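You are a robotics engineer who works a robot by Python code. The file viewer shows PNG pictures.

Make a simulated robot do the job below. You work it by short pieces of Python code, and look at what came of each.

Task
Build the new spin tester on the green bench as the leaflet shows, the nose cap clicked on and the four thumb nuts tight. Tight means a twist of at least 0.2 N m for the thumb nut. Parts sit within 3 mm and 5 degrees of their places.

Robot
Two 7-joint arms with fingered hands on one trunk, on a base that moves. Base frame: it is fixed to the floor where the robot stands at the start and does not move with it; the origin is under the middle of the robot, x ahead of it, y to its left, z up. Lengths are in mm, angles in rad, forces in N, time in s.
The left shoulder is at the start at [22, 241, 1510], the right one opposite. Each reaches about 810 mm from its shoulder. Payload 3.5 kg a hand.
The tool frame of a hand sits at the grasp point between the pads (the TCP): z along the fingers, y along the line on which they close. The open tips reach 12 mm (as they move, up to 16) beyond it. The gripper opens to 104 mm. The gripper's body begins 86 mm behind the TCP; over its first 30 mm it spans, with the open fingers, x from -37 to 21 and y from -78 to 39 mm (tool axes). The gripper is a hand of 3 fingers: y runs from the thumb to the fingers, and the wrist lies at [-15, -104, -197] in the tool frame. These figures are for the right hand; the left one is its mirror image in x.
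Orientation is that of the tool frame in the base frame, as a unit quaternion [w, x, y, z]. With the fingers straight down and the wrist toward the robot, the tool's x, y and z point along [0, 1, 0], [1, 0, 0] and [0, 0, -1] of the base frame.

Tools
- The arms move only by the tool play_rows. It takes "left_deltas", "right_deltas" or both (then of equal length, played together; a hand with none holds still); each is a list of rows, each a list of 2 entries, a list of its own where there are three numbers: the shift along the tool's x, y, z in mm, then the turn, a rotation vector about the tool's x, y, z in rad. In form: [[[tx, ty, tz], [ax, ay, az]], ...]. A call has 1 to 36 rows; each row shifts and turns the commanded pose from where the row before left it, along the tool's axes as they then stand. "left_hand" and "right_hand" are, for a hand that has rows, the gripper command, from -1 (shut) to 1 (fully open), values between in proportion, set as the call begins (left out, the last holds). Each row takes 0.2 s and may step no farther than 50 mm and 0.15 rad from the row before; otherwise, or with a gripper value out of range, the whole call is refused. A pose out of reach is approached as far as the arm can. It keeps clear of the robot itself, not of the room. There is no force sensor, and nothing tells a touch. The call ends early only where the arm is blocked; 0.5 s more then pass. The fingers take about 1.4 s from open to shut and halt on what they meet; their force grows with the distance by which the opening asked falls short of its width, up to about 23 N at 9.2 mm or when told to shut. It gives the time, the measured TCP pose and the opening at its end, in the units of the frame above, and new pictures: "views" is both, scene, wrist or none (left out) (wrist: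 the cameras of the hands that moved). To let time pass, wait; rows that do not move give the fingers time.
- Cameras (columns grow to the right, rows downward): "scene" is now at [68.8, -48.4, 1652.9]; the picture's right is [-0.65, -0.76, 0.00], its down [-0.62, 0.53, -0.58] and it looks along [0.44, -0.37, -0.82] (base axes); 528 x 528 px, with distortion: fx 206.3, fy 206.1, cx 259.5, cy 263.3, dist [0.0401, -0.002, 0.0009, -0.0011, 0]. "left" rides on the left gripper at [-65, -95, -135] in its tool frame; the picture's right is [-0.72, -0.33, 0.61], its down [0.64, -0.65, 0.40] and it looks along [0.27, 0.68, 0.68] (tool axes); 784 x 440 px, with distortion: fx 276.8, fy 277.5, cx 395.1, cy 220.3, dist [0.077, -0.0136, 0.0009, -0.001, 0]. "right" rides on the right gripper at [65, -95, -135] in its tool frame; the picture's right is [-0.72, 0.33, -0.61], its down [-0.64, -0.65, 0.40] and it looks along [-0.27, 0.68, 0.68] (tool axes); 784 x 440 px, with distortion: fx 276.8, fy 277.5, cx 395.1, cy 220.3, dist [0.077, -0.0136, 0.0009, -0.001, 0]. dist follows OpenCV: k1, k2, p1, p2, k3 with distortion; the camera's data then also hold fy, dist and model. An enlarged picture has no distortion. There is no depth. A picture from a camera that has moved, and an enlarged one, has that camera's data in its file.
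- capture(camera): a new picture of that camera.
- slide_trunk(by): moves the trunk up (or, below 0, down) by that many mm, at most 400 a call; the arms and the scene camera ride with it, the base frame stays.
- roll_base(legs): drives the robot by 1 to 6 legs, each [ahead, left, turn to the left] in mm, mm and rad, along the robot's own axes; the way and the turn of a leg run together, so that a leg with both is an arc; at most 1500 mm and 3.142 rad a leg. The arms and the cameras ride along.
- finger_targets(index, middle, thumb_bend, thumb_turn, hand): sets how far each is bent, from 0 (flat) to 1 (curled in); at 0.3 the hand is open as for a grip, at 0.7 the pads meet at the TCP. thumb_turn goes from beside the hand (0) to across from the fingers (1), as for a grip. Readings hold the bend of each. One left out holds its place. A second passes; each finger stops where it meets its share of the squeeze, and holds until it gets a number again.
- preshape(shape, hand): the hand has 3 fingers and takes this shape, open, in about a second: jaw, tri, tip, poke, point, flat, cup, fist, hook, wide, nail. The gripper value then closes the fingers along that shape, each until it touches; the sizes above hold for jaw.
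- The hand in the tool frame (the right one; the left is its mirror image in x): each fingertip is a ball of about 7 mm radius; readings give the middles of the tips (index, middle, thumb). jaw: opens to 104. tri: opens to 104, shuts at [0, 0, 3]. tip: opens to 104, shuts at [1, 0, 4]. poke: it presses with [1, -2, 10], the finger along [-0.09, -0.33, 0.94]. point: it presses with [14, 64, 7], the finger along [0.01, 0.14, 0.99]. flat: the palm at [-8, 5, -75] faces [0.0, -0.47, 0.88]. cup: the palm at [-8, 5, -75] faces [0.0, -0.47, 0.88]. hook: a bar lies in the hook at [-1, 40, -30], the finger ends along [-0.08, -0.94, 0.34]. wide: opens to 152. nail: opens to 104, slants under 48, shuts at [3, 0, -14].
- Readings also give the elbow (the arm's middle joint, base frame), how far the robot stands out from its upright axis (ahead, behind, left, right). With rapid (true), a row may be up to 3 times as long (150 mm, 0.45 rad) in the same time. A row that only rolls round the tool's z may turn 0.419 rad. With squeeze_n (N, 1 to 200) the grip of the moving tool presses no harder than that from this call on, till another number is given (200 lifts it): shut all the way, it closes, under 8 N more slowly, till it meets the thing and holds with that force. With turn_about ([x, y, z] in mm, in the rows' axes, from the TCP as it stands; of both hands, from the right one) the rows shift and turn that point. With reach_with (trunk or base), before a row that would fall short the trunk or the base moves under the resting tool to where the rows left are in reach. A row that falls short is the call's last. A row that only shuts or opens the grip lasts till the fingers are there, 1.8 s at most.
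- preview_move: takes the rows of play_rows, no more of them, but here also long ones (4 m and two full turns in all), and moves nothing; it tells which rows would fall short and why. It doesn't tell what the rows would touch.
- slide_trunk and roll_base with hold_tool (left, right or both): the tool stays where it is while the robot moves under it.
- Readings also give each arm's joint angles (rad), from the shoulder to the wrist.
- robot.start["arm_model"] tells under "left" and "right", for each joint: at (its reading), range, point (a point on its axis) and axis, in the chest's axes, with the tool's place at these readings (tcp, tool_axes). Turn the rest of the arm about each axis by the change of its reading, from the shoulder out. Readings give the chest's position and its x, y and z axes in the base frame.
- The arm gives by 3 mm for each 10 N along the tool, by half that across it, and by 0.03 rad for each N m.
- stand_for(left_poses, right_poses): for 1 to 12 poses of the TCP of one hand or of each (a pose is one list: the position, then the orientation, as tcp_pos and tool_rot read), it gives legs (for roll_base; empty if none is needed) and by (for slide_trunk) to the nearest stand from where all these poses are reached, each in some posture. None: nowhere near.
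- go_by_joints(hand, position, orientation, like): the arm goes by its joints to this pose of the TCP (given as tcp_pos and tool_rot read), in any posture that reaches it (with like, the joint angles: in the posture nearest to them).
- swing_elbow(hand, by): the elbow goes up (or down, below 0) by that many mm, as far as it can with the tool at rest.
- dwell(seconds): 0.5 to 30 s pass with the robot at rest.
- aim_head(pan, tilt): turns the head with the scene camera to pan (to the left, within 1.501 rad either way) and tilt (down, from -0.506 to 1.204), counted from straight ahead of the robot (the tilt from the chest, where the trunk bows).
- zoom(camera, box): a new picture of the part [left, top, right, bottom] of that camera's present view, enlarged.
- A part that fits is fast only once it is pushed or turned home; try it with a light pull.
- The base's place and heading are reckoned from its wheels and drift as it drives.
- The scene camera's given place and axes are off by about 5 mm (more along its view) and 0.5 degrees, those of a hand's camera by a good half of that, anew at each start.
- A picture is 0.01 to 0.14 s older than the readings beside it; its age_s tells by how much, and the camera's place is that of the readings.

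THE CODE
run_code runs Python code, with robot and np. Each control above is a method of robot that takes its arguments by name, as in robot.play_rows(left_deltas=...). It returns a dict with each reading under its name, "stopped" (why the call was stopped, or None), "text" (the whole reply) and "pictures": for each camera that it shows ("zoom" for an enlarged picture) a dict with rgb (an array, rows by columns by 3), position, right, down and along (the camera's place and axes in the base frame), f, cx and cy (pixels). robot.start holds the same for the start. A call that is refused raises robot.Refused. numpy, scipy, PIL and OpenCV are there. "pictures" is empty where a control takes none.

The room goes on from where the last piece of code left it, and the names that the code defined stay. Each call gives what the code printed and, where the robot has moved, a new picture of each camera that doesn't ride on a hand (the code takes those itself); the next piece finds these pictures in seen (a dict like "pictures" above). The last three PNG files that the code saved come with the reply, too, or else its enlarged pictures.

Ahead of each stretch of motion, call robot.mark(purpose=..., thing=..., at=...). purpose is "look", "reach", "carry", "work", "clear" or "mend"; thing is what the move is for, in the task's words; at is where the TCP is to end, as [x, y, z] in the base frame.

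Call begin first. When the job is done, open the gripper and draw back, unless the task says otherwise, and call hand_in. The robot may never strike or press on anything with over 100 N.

Request:
begin()

```text
The code runs in /workdir/runs/start0.
clock: 0.0
left_tcp_pos: [279.8, -44.6, 1008.6]
left_tool_rot: [0.0, 0.707, 0.707, -0.001]
left_width: 103.6
left_shape: jaw
left_bend: [0.3, 0.3, 0.3, 0.97]
left_fingertips: [[-5.8, 58.1, 2.8], [11.4, 58.9, 4.9], [-0.4, -58.6, 1.5]]
left_joint angles: [0.009, -0.007, -1.052, 1.655, -0.567, -1.344, 1.093]
left_elbow: [36.7, 212.5, 1210.2]
right_tcp_pos: [308.2, -338.7, 1031.1]
right_tool_rot: [0.0, 0.706, 0.708, -0.001]
right_width: 104.0
right_shape: jaw
right_bend: [0.3, 0.3, 0.3, 0.97]
right_fingertips: [[5.0, 58.4, 2.5], [-10.8, 59.6, 4.5], [-0.4, -60.1, 2.7]]
right_joint angles: [-0.466, 0.642, -0.035, 2.039, 0.311, -0.86, 0.398]
right_elbow: [-62.4, -417.9, 1282.1]
trunk travel left (down, up): [-604.0, 150.0]
robot x, y, heading: [-1.5, -1.0, -0.002]
stands out: [385.0, 240.0, 304.0, 492.0]
chest position: [2.0, 0.9, 1510.6]
chest axes: [[1.0, 0.0, -0.0052], [0.0, 1.0, 0.0], [0.0052, 0.0, 1.0]]
head pan, tilt: [-0.709, 0.958]
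at 0 s; pictures: scene
```

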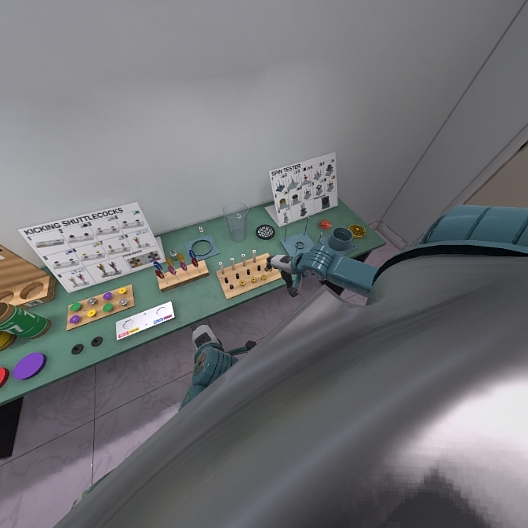

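```python
import numpy as np, cv2
from PIL import Image
print(robot.start.keys())
print(robot.start['arm_model'])
r=robot.zoom(camera='scene',box=[260,145,350,235])
p=r['pictures']['zoom']; print({k:(v if k!='rgb' else v.shape) for k,v in p.items()})
Image.fromarray(p['rgb']).save('a.png')
r=robot.zoom(camera='scene',box=[200,190,300,305])
Image.fromarray(r['pictures']['zoom']['rgb']).save('b.png')
r=robot.zoom(camera='scene',box=[280,190,390,300])
Image.fromarray(r['pictures']['zoom']['rgb']).save('c.png')
```

```text
dict_keys(['stopped', 'text', 'clock', 'left_tcp_pos', 'left_tool_rot', 'left_width', 'left_shape', 'left_bend', 'left_fingertips', 'left_joint angles', 'left_elbow', 'right_tcp_pos', 'right_tool_rot', 'right_width', 'right_shape', 'right_bend', 'right_fingertips', 'right_joint angles', 'right_elbow', 'trunk travel left (down, up)', 'robot x, y, heading', 'stands out', 'chest position', 'chest axes', 'head pan, tilt', 'pictures', 'arm_model'])
{'left': {'at': [0.0082, -0.00663, -1.05243, 1.65457, -0.56671, -1.34443, 1.09205], 'range': [[-1.15192, 2.96706], [-0.40143, 2.56563], [-2.56563, 2.56563], [0.03491, 2.51327], [-2.86234, 2.86234], [-2.00713, 2.00713], [-3.00197, 3.00197]], 'point': [[20.0, 173.5, 0.0], [20.0, 240.5, 0.0], [20.7, 239.9, -90.5], [36.7, 213.6, -301.3], [82.1, 134.2, -321.6], [175.4, -29.5, -303.9], [208.7, -29.5, -347.6]], 'axis': [[0.0, -1.0, 0.0], [1.0, 0.0, 0.0082], [-0.0082, 0.0066, 0.9999], [-0.8686, -0.4955, -0.0039], [-0.493, 0.865, -0.0935], [-0.7061, -0.4606, -0.5378], [-0.606, 0.0001, 0.7955]], 'slides': [False, False, False, False, False, False, False], 'tcp': [280.9, -44.6, -500.6], 'tool_axes': [[0.0001, 1.0, 0.0], [1.0, -0.0001, 0.0052], [0.0052, 0.0, -1.0]]}, 'right': {'at': [-0.46618, 0.64246, -0.03438, 2.03854, 0.31049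, -0.86115, 0.39776], 'range': [[-1.15192, 2.96706], [-0.40143, 2.56563], [-2.56563, 2.56563], [0.03491, 2.51327], [-2.86234, 2.86234], [-2.00713, 2.00713], [-3.00197, 3.00197]], 'point': [[20.0, -173.5, 0.0], [20.0, -240.5, 0.0], [-12.6, -294.7, -64.7], [-63.2, -420.4, -229.1], [23.8, -409.2, -262.0], [203.8, -353.4, -280.0], [237.1, -353.3, -323.7]], 'axis': [[0.0, -1.0, 0.0], [-0.8933, 0.0, 0.4495], [-0.3599, -0.5991, -0.7152], [0.2999, -0.8002, 0.5194], [0.9508, 0.2948, -0.0949], [0.3091, -0.9215, 0.235], [0.6058, 0.0003, -0.7956]], 'slides': [False, False, False, False, False, False, False], 'tcp': [309.2, -338.2, -476.7], 'tool_axes': [[-0.0011, 1.0, -0.0004], [1.0, 0.0011, 0.005], [0.005, -0.0004, -1.0]]}}
{'position': array([  68.8,  -48.4, 1652.9]), 'right': array([-0.6508, -0.7593,  0.    ]), 'down': array([-0.621 ,  0.5323, -0.5754]), 'along': array([ 0.4369, -0.3744, -0.8179]), 'f': 1218.3, 'cx': -2.8, 'cy': 692.8, 'age_s': 0.02, 'rgb': (528, 528, 3)}
at 0 s; pictures: a.png, b.png, c.png
```

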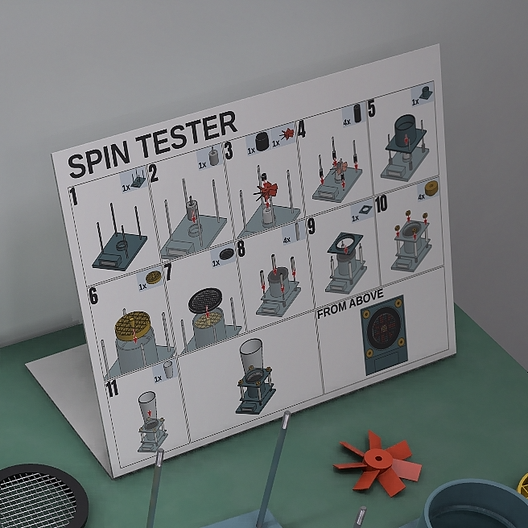

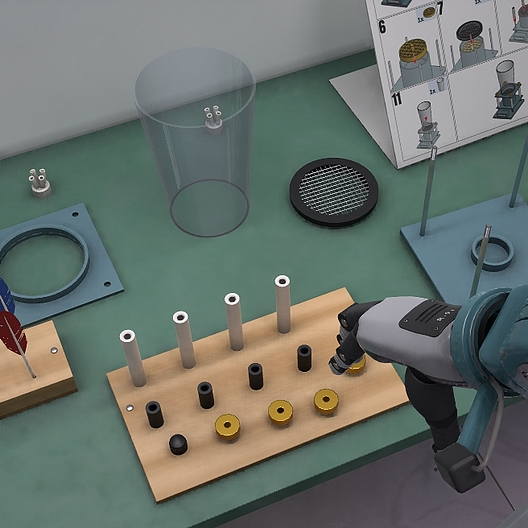

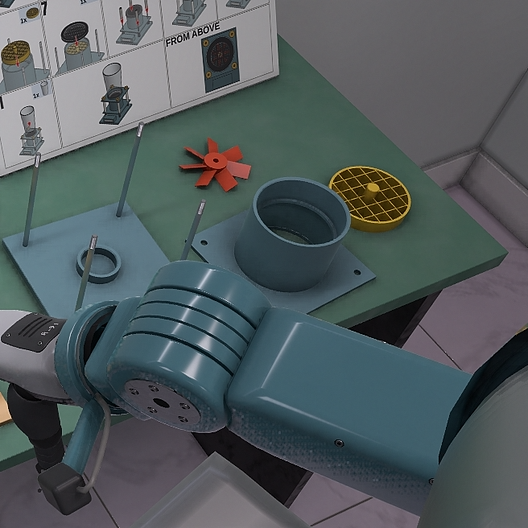

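```python
r=robot.zoom(camera='scene',box=[270,160,312,202])
Image.fromarray(r['pictures']['zoom']['rgb']).resize((1056,1056),Image.LANCZOS).save('a.png')
r=robot.capture(camera='right'); pr=r['pictures']['right']
Image.fromarray(pr['rgb']).save('b.png')
print({k:(v if k!='rgb' else v.shape) for k,v in pr.items()})
r=robot.capture(camera='left'); pl=r['pictures']['left']
Image.fromarray(pl['rgb']).save('c.png')
print({k:(v if k!='rgb' else v.shape) for k,v in pl.items()})
```

```text
{'position': array([ 215.1, -274.2, 1167.1]), 'right': array([ 0.3256, -0.7185,  0.6146]), 'down': array([-0.6526, -0.6411, -0.4038]), 'along': array([ 0.6842, -0.2696, -0.6777]), 'f': 276.8, 'cx': 395.1, 'cy': 220.3, 'fy': 277.5, 'dist': array([ 0.077 , -0.0136,  0.0009, -0.001 ,  0.    ]), 'model': 'radial', 'age_s': 0.017, 'rgb': (440, 784, 3)}
{'position': array([ 185.4, -110.2, 1142.6]), 'right': array([-0.3259, -0.7184, -0.6144]), 'down': array([-0.6525,  0.6413, -0.4038]), 'along': array([ 0.6841,  0.2693, -0.6777]), 'f': 276.8, 'cx': 395.1, 'cy': 220.3, 'fy': 277.5, 'dist': array([ 0.077 , -0.0136,  0.0009, -0.001 ,  0.    ]), 'model': 'radial', 'age_s': 0.041, 'rgb': (440, 784, 3)}
at 0 s; pictures: a.png, b.png, c.png
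```

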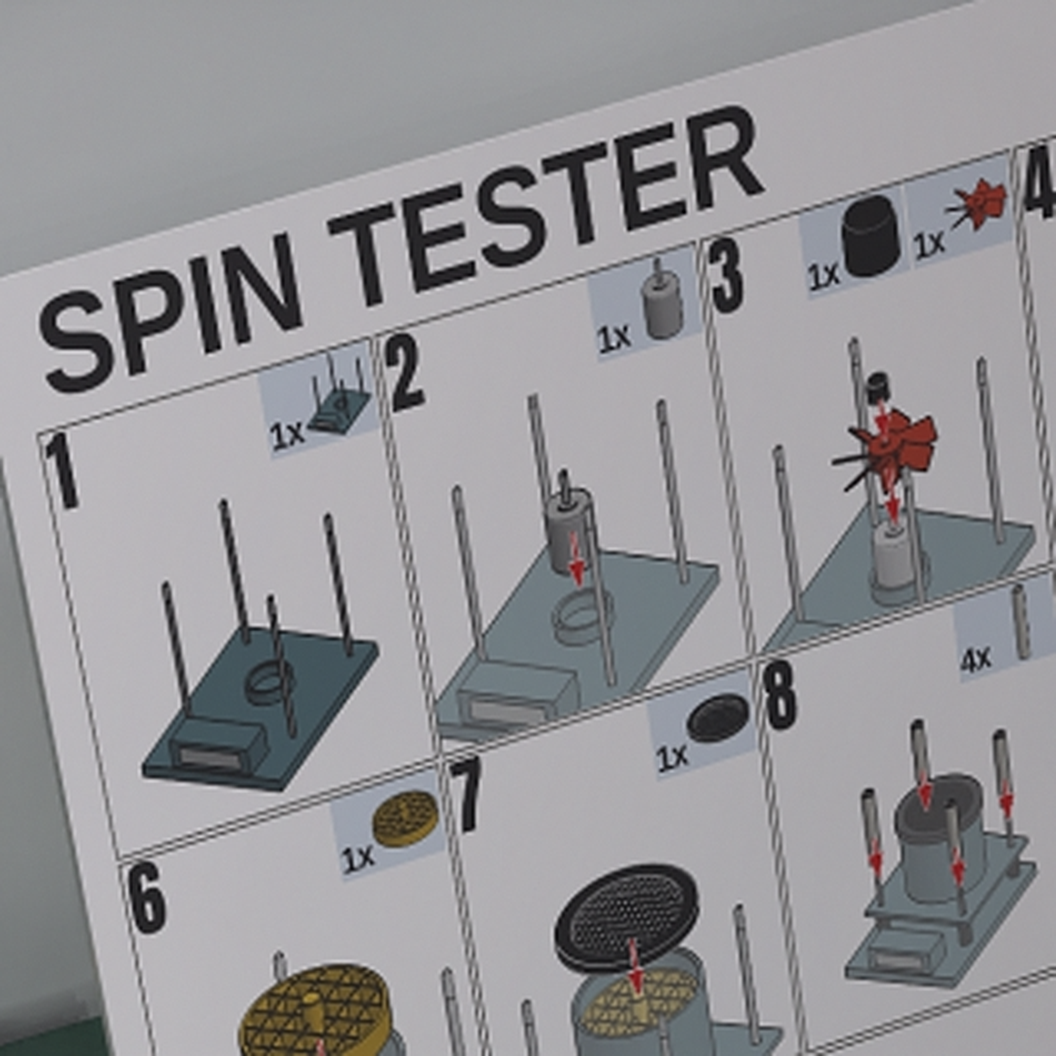

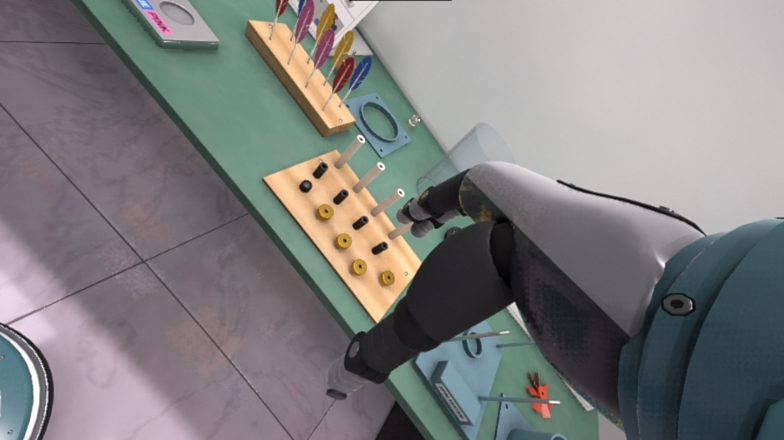

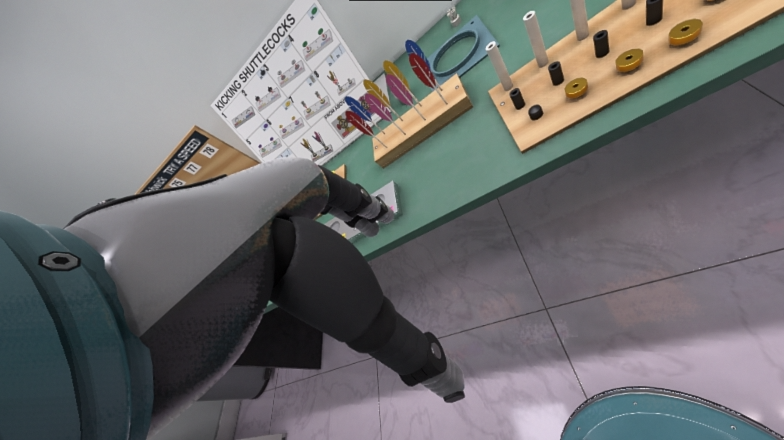

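```python
def zs(cam,box,name,scale=1):
    r=robot.zoom(camera=cam,box=[int(b) for b in box]); p=r['pictures']['zoom']
    im=Image.fromarray(p['rgb'])
    if scale!=1: im=im.resize((int(im.width*scale),int(im.height*scale)),Image.LANCZOS)
    im.save(name); return p
zs('scene',[300,155,342,197],'a.png',2)
zs('scene',[272,187,314,229],'b.png',2)
zs('scene',[298,177,342,221],'c.png',2)
```

```text
at 0 s; pictures: a.png, b.png, c.png
```

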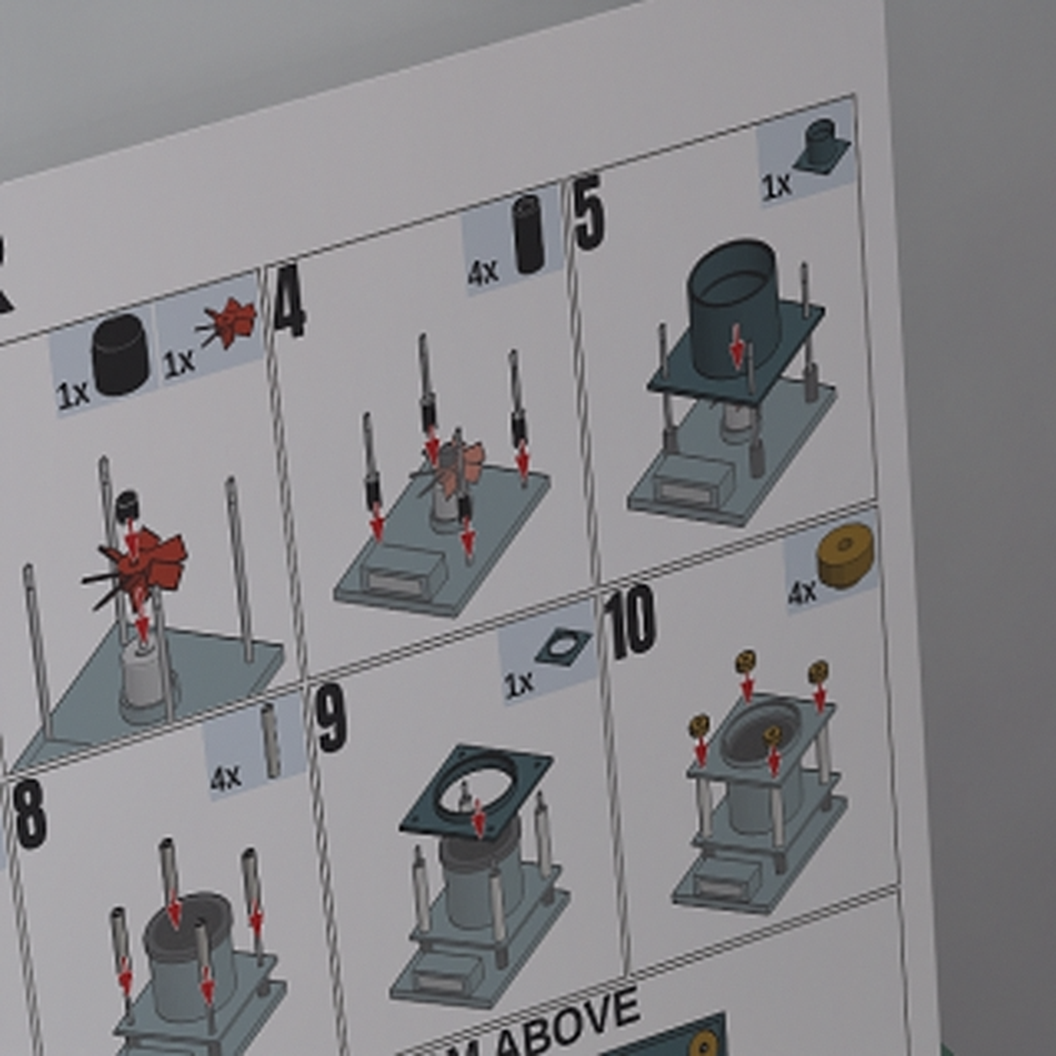

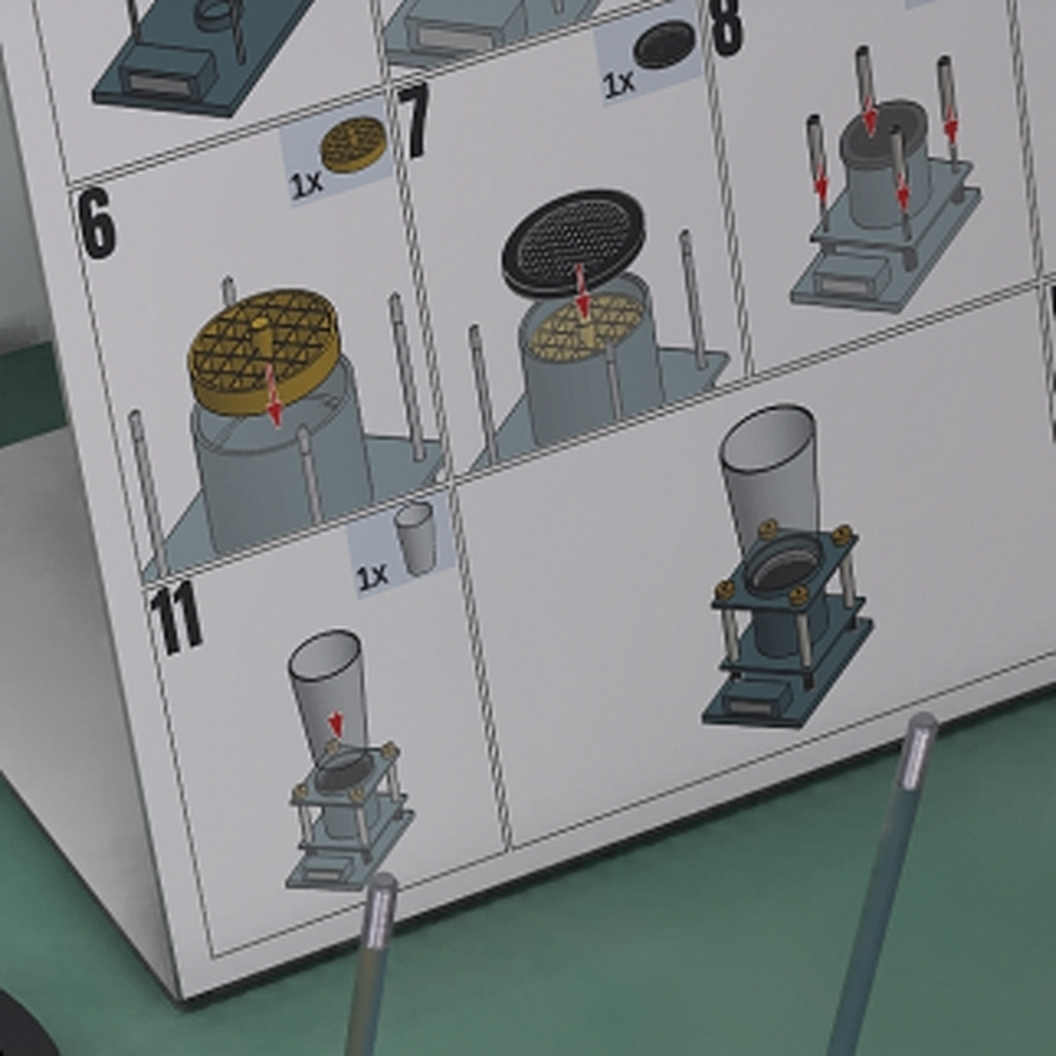

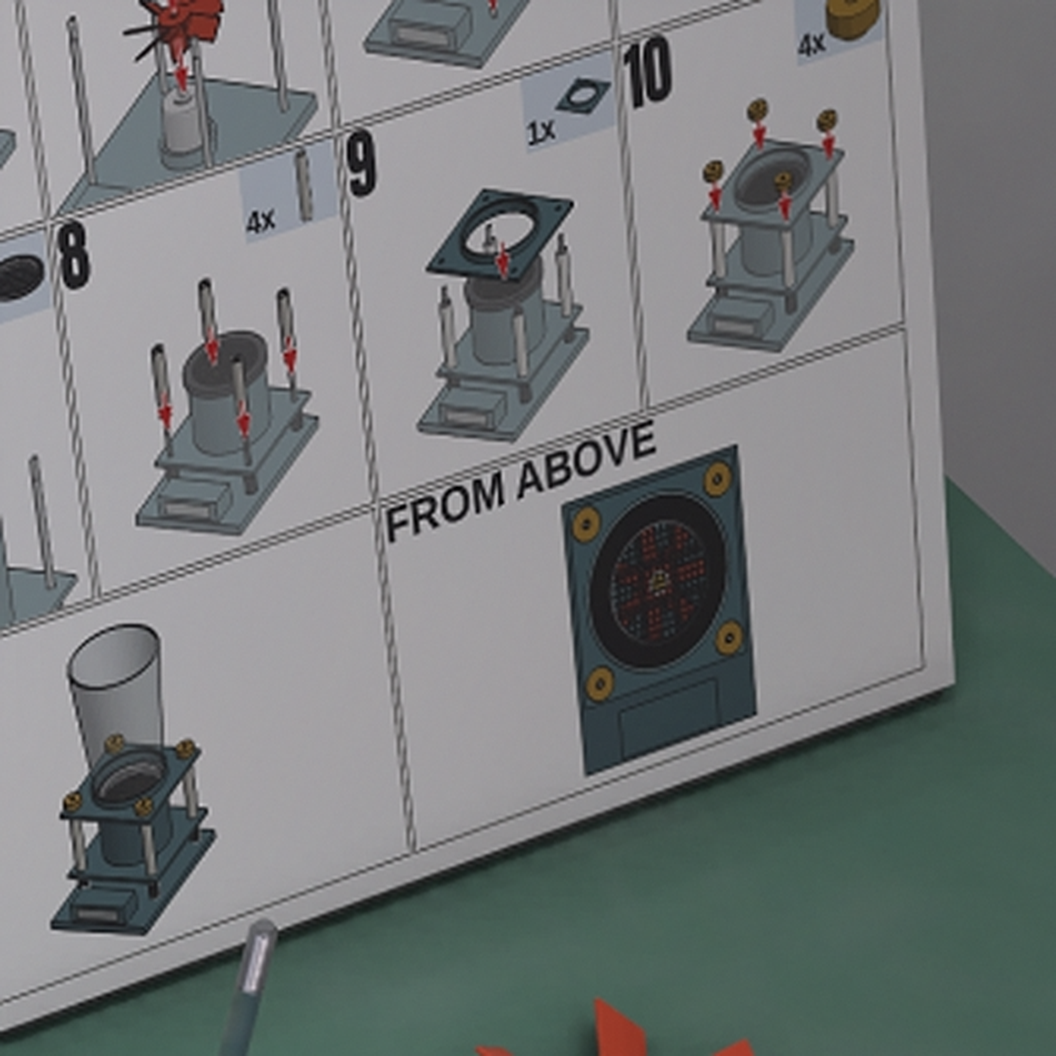

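```python
pa=zs('right',[250,100,470,330],'a.png',2)
pb=zs('right',[390,290,640,440],'b.png',1.5)
pc=zs('left',[420,0,784,190],'c.png',1.5)
for p in (pa,pb,pc): print({k:(v if k!='rgb' else v.shape) for k,v in p.items()})
```

```text
{'position': array([ 215.1, -274.2, 1167.1]), 'right': array([ 0.3256, -0.7185,  0.6146]), 'down': array([-0.6526, -0.6411, -0.4038]), 'along': array([ 0.6842, -0.2696, -0.6777]), 'f': 542.4, 'cx': 458.1, 'cy': 231.8, 'age_s': 0.017, 'rgb': (443, 784, 3)}
{'position': array([ 215.1, -274.2, 1167.1]), 'right': array([ 0.3256, -0.7185,  0.6146]), 'down': array([-0.6526, -0.6411, -0.4038]), 'along': array([ 0.6842, -0.2696, -0.6777]), 'f': 851.0, 'cx': 40.8, 'cy': -203.2, 'age_s': 0.017, 'rgb': (443, 784, 3)}
{'position': array([ 185.4, -110.2, 1142.6]), 'right': array([-0.3259, -0.7184, -0.6144]), 'down': array([-0.6525,  0.6413, -0.4038]), 'along': array([ 0.6841,  0.2693, -0.6777]), 'f': 650.3, 'cx': -56.7, 'cy': 496.3, 'age_s': 0.041, 'rgb': (443, 784, 3)}
at 0 s; pictures: a.png, b.png, c.png
```

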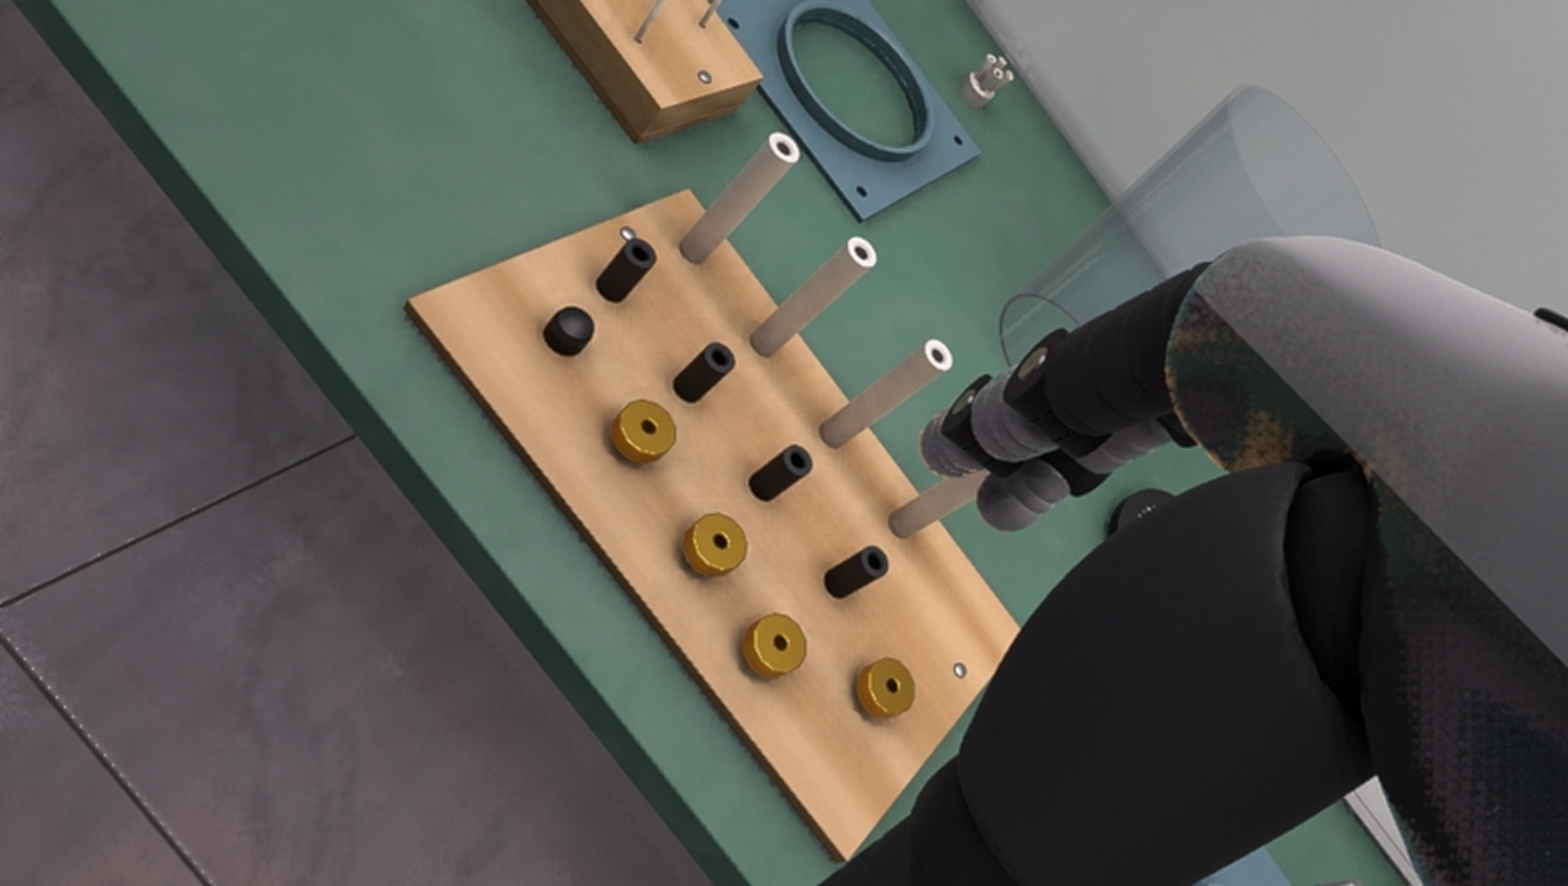

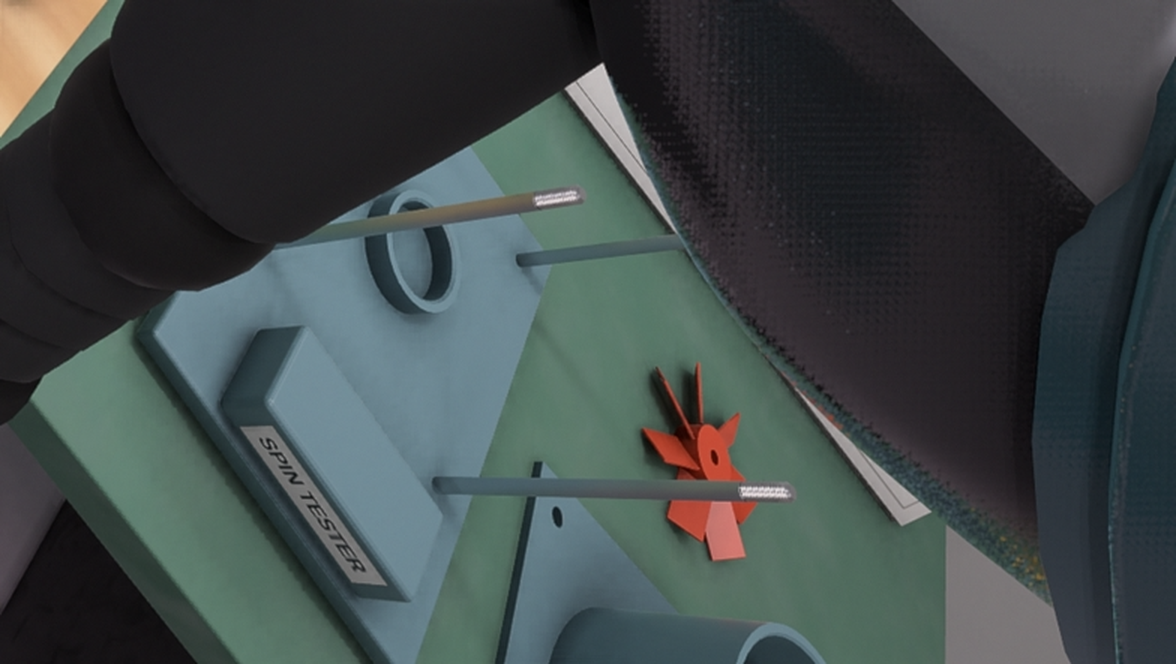

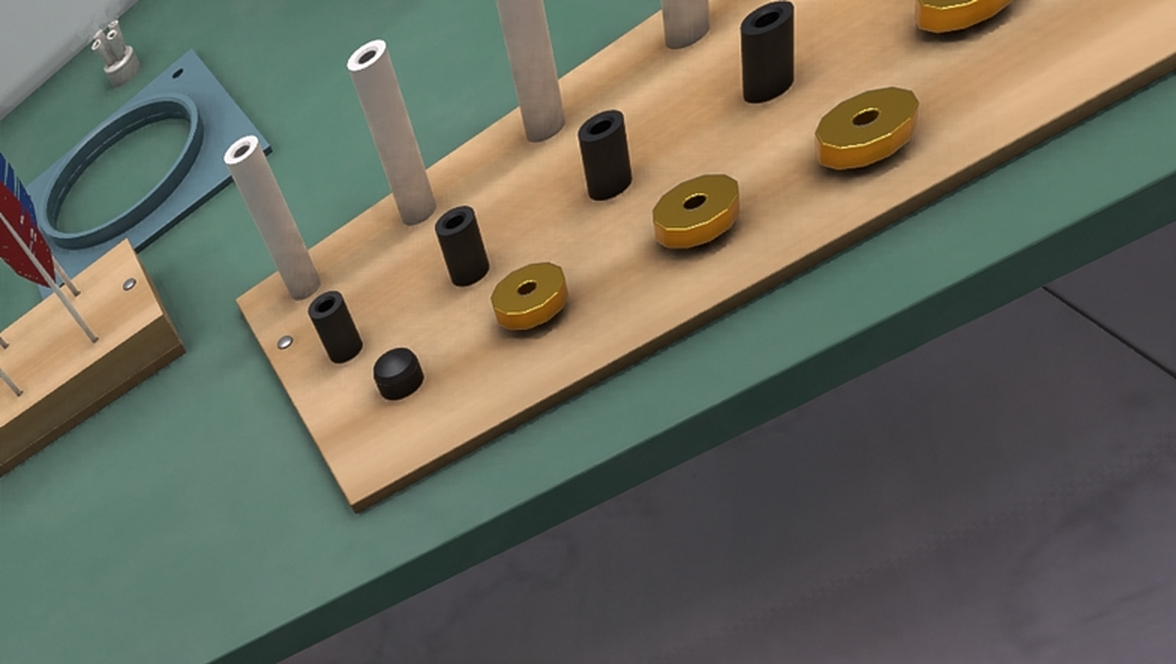

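```python
zs('scene',[130,210,230,310],'a.png',2)
zs('scene',[0,240,140,380],'b.png',2)
zs('scene',[300,200,390,290],'c.png',2)
```

```text
at 0 s; pictures: a.png, b.png, c.png
```

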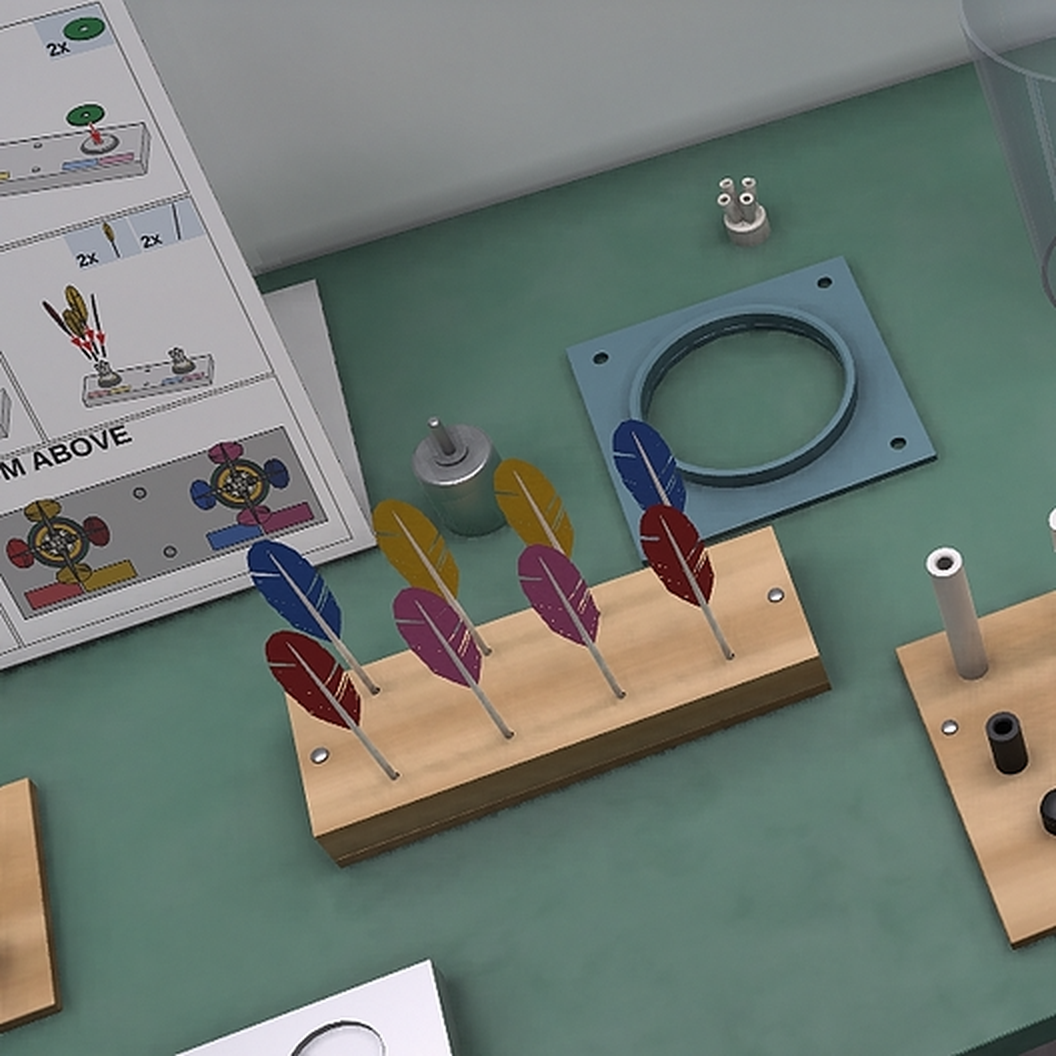

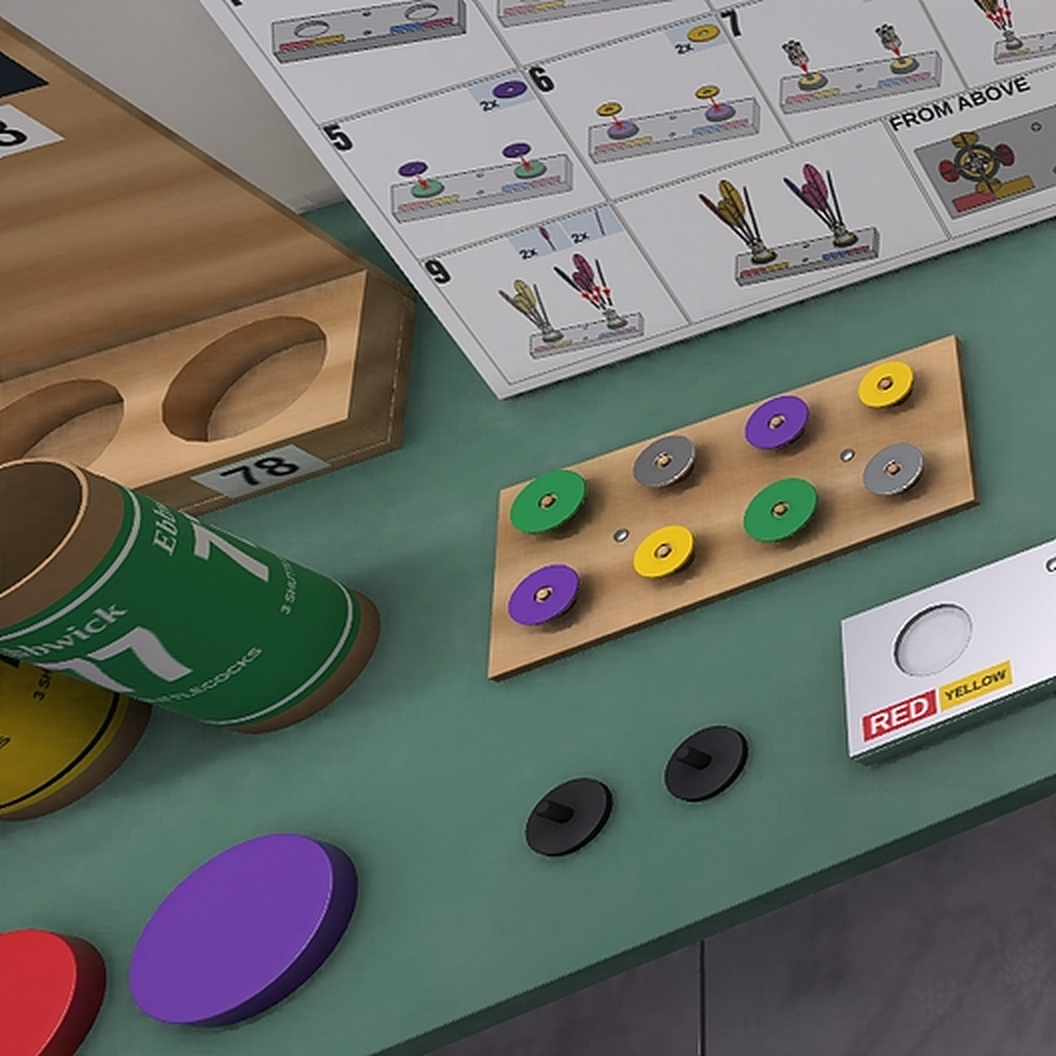

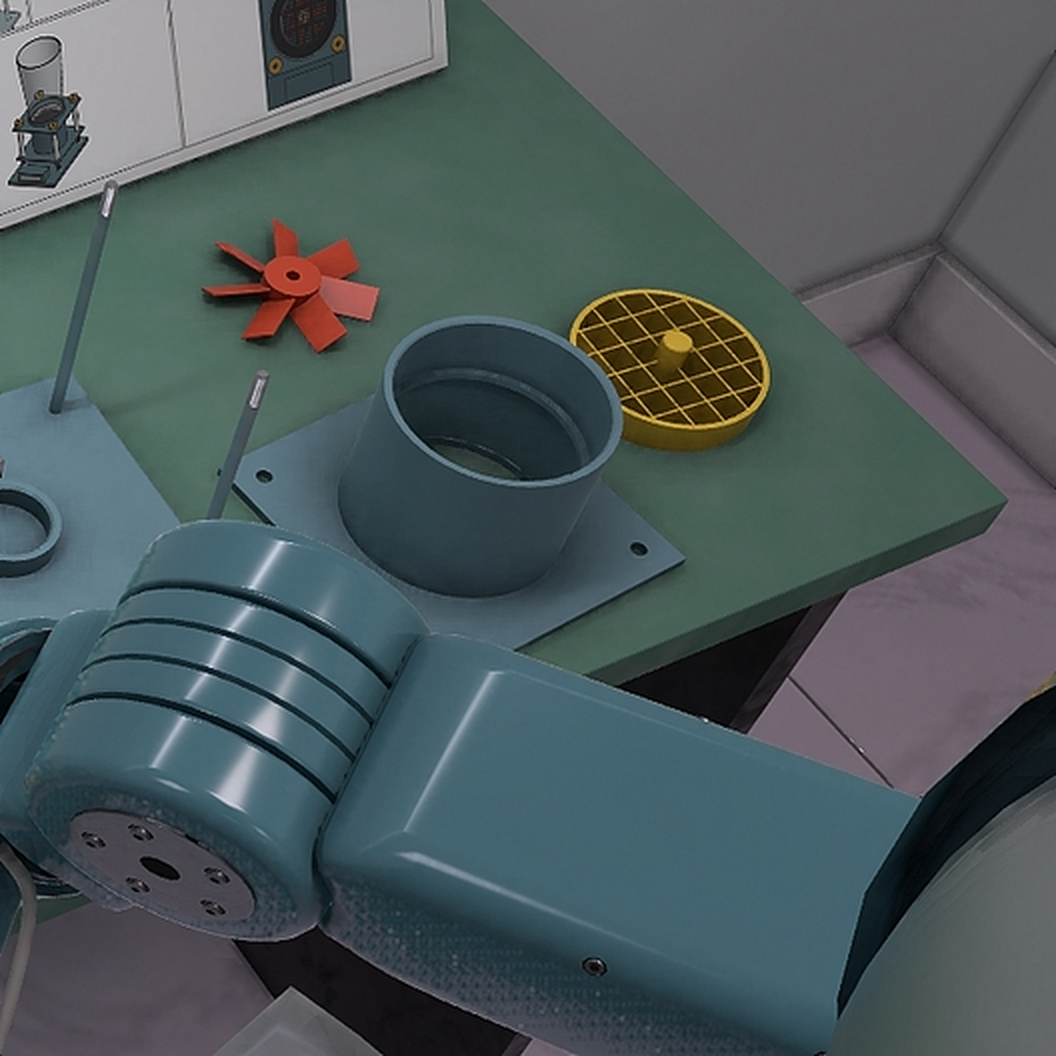

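```python
from scipy.spatial.transform import Rotation as Rot
from scipy.optimize import least_squares
np.set_printoptions(precision=1,suppress=True,linewidth=150)
def camR(p): return np.array([p['right'],p['down'],p['along']])
def ray(p,u,v):
    fy=p.get('fy',p['f'])
    if 'dist' in p:
        K=np.array([[p['f'],0,p['cx']],[0,fy,p['cy']],[0,0,1.]])
        x,y=cv2.undistortPointsIter(np.array([[[u,v]]],float),K,np.array(p['dist'],float),None,None,(3,50,1e-9))[0,0]
    else: x,y=(u-p['cx'])/p['f'],(v-p['cy'])/fy
    d=camR(p).T@np.array([x,y,1.]); return np.array(p['position'],float),d/np.linalg.norm(d)
def proj(p,X):
    X=np.atleast_2d(np.array(X,float)); c=(X-p['position'])@camR(p).T
    x=c[:,0]/c[:,2]; y=c[:,1]/c[:,2]
    if 'dist' in p:
        k1,k2,p1,p2,k3=p['dist']; r2=x*x+y*y; k=1+k1*r2+k2*r2*r2+k3*r2**3
        x,y=x*k+2*p1*x*y+p2*(r2+2*x*x), y*k+p1*(r2+2*y*y)+2*p2*x*y
    return np.stack([p['f']*x+p['cx'],p.get('fy',p['f'])*y+p['cy']],1)
def hit(p,u,v,z):
    o,d=ray(p,u,v); return o+d*(z-o[2])/d[2]
def tri(obs):
    A=np.zeros((3,3));b=np.zeros(3);rs=[]
    for p,u,v in obs:
        o,d=ray(p,u,v); M=np.eye(3)-np.outer(d,d); A+=M;b+=M@o; rs.append((o,M))
    X=np.linalg.solve(A,b); return X,np.array([np.linalg.norm(M@(X-o)) for o,M in rs])
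def scaled(p,s):
    q=dict(p); q['rgb']=cv2.resize(p['rgb'],None,fx=s,fy=s,interpolation=cv2.INTER_CUBIC)
    q['f']=p['f']*s; q['cx']=(p['cx']+.5)*s-.5; q['cy']=(p['cy']+.5)*s-.5
    if 'fy' in p: q['fy']=p['fy']*s
    return q
def save(p,name): Image.fromarray(p['rgb'] if isinstance(p,dict) else p).save(name)
def Z(cam,box,s=1,name=None):
    p=robot.zoom(camera=cam,box=[int(round(b)) for b in box])['pictures']['zoom']
    if s!=1: p=scaled(p,s)
    if name: save(p,name)
    return p
PA=scaled(pa,2);PB=scaled(pb,1.5);PC=scaled(pc,1.5)
S1=Z('scene',[208,222,296,310],2,'a.png')
S2=Z('scene',[130,210,230,310],2)
S3=Z('scene',[300,200,390,290],2)
S4=Z('scene',[245,195,333,283],2,'b.png')
```

```text
at 0 s; pictures: a.png, b.png
```

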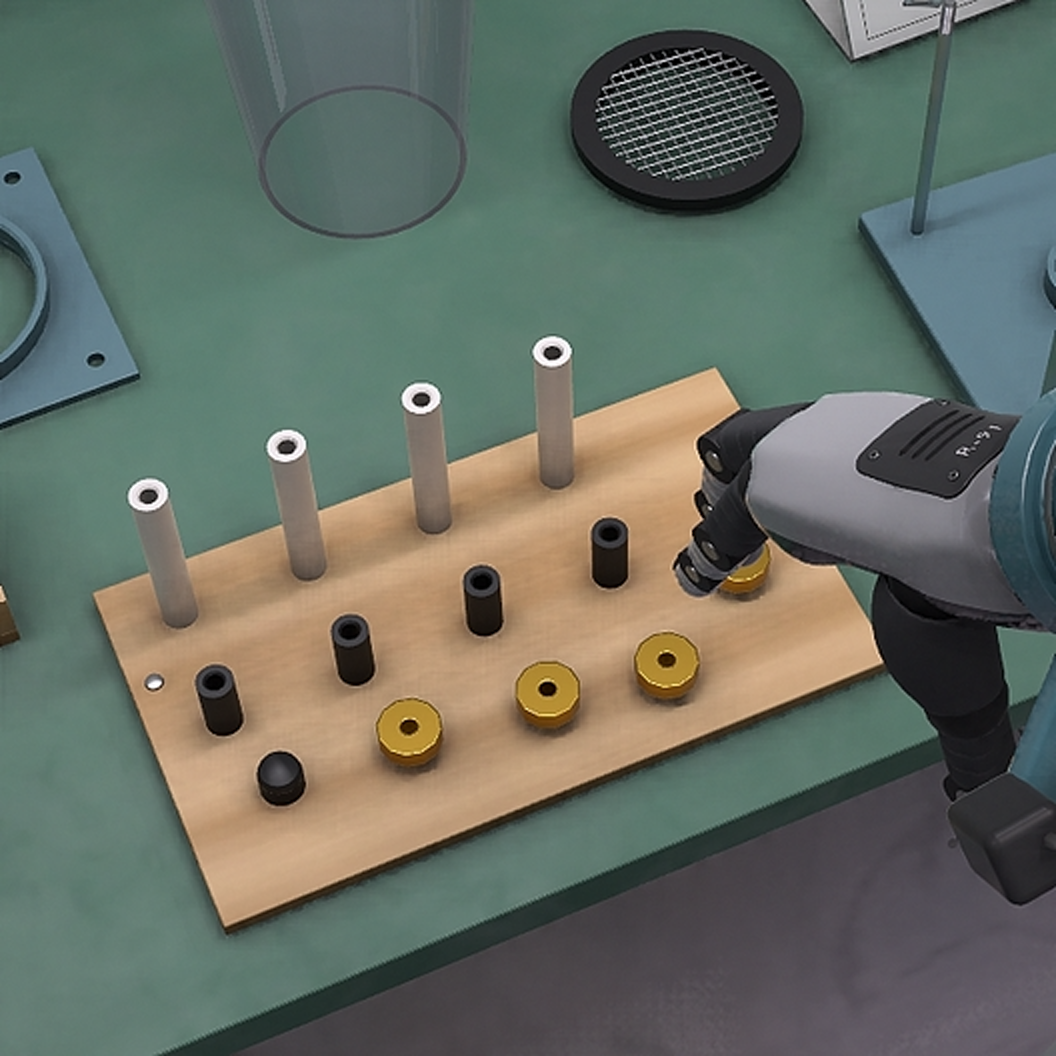

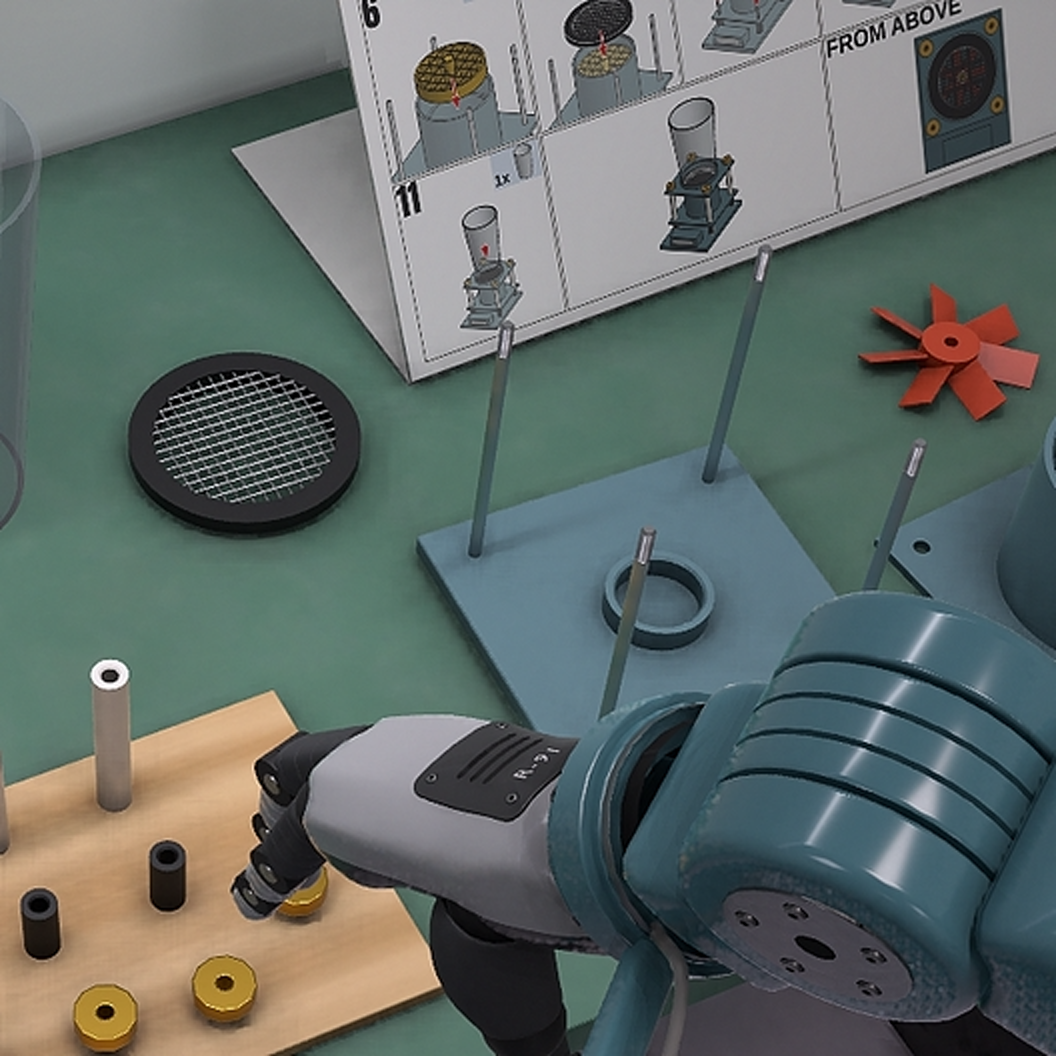

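```python
T={
'boardNL':[(S1,226,928),(PA,406,304),(PC,353,507)],
'boardFL':[(S1,94,594),(PA,690,190),(PC,236,299)],
'screwL':[(S1,154,682),(PA,627,233),(PC,285,342)],
'w1':[(S1,148,495),(PA,784,148),(PC,241,151)],
'w2':[(S1,286,446),(PA,861,252),(PC,367,55)],
'w3':[(S1,421,398),(PA,937,355)],
'b1':[(S1,215,681),(PA,640,255),(PC,326,304)],
'b2':[(S1,350,630),(PA,719,358),(PC,455,218)],
'b3':[(S1,482,580),(PA,797,461),(PC,601,124)],
'b4':[(S1,609,533),(PA,873,562),(PC,768,17)],
'n1':[(S1,409,726),(PA,649,426),(PC,527,288)],
'n2':[(S1,548,688),(PA,720,541),(PC,694,201)],
'n3':[(S1,667,659),(PA,780,642),(PC,866,117)],
'plateholeFR':[(S2,824,282),(PA,958,140),(PC,178,73)],
'plateholeNR':[(S2,898,442),(PA,861,191)],
'rodNL':[(S4,648,531),(PB,582,195)],
'rodNR':[(S4,920,443),(PB,793,492)],
'rodFRbase':[(S4,708,480),(PB,521,261)],
'fan':[(S4,950,341),(PB,714,457)],
'ducthole':[(S4,922,547),(PB,557,516)],
'ring':[(S4,658,593),(PB,421,251)],
}
for k,v in T.items():
    print(k,*tri(v))
```

```text
boardNL [ 484.4 -202.4  774.6] [2.6 2.1 2.3]
boardFL [ 643.4 -248.9  778.5] [2.2 2.6 2.5]
screwL [ 590.1 -242.9  779.8] [1.9 2.  2.1]
w1 [ 611.9 -270.7  863.3] [1.6 1.8 2.1]
w2 [ 595.3 -325.1  864. ] [1.6 1.4 1.8]
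w3 [ 573.8 -378.2  870.4] [0.3 0.3]
b1 [ 557.9 -255.3  808.4] [1.9 1.8 2. ]
b2 [ 541.  -309.4  810.2] [1.9 1.5 1.9]
b3 [ 526.  -364.5  808.9] [2.4 1.5 2. ]
b4 [ 510.6 -419.2  807.7] [2.4 1.8 1.6]
n1 [ 500.1 -305.4  792.6] [2.6 2.5 2.1]
n2 [ 477.8 -358.4  792.2] [3.  2.2 2.1]
n3 [ 457.6 -404.1  791. ] [3.1 2.6 1.7]
plateholeFR [ 868.4 -351.1  774.4] [1.6 1.5 2.1]
plateholeNR [ 744.6 -319.5  780.3] [0.1 0.1]
rodNL [ 442.  -607.1  928.8] [2.4 2.4]
rodNR [ 406.5 -728.6  924.7] [3.1 3.1]
rodFRbase [ 518.8 -761.5  787.3] [3.1 3.1]
fan [ 509.6 -932.4  777.2] [3.1 3.1]
ducthole [ 434.9 -823.6  767.8] [3.6 3.6]
ring [ 482.4 -687.   794.5] [2.6 2.6]
at 0 s; pictures: none, as the robot has not moved
```

```python
def ortho(ps,org,th,wr,ur,z,res=1.0,grid=50):
    # image: up = depth w, left = u
    ew=np.array([np.cos(th),np.sin(th),0]); eu=np.array([-np.sin(th),np.cos(th),0])
    W=np.arange(wr[1],wr[0],-res); U=np.arange(ur[1],ur[0],-res)
    UU,WW=np.meshgrid(U,W)
    X=np.array([org[0],org[1],z])+WW.reshape(-1,1)*ew+UU.reshape(-1,1)*eu
    out=np.zeros(UU.shape+(3,),np.uint8)
    for p in ps:
        uv=proj(p,X).astype(np.float32).reshape(UU.shape+(2,))
        im=cv2.remap(p['rgb'],uv[...,0],uv[...,1],cv2.INTER_LINEAR)
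        h,w=p['rgb'].shape[:2]
        m=(uv[...,0]>0)&(uv[...,0]<w-1)&(uv[...,1]>0)&(uv[...,1]<h-1)&((((X-p['position'])@np.array(p['along']))>0).reshape(UU.shape))
        out[m]=im[m]
    if grid:
        for w in np.arange(np.ceil(wr[0]/grid)*grid,wr[1],grid):
            y=int(round((wr[1]-w)/res)); out[y:y+1,::3]=(255,255,0); cv2.putText(out,str(int(w)),(2,y-2),0,0.4,(255,255,255),1)
        for u in np.arange(np.ceil(ur[0]/grid)*grid,ur[1],grid):
            x=int(round((ur[1]-u)/res)); out[::3,x:x+1]=(255,255,0); cv2.putText(out,str(int(u)),(x+2,12),0,0.4,(255,255,255),1)
    return out
S0=robot.capture(camera='scene')['pictures']['scene']
S5=Z('scene',[190,180,290,280],2)
a=hit(S1,160,1054,770); b=hit(S3,1006,501,770); print(a,b,np.arctan2(*(a-b)[[0,1]]))
TH=-np.arctan2(*(a-b)[[0,1]])
save(ortho([S0,S5,S2,S3,S4,S1],(485,-690),TH,(-260,460),(-560,820),770,0.9),'a.png')
```

```text
[ 457.7 -155.   770. ] [  189.3 -1079.3   770. ] 0.28264946789937473
at 0 s; pictures: a.png
```

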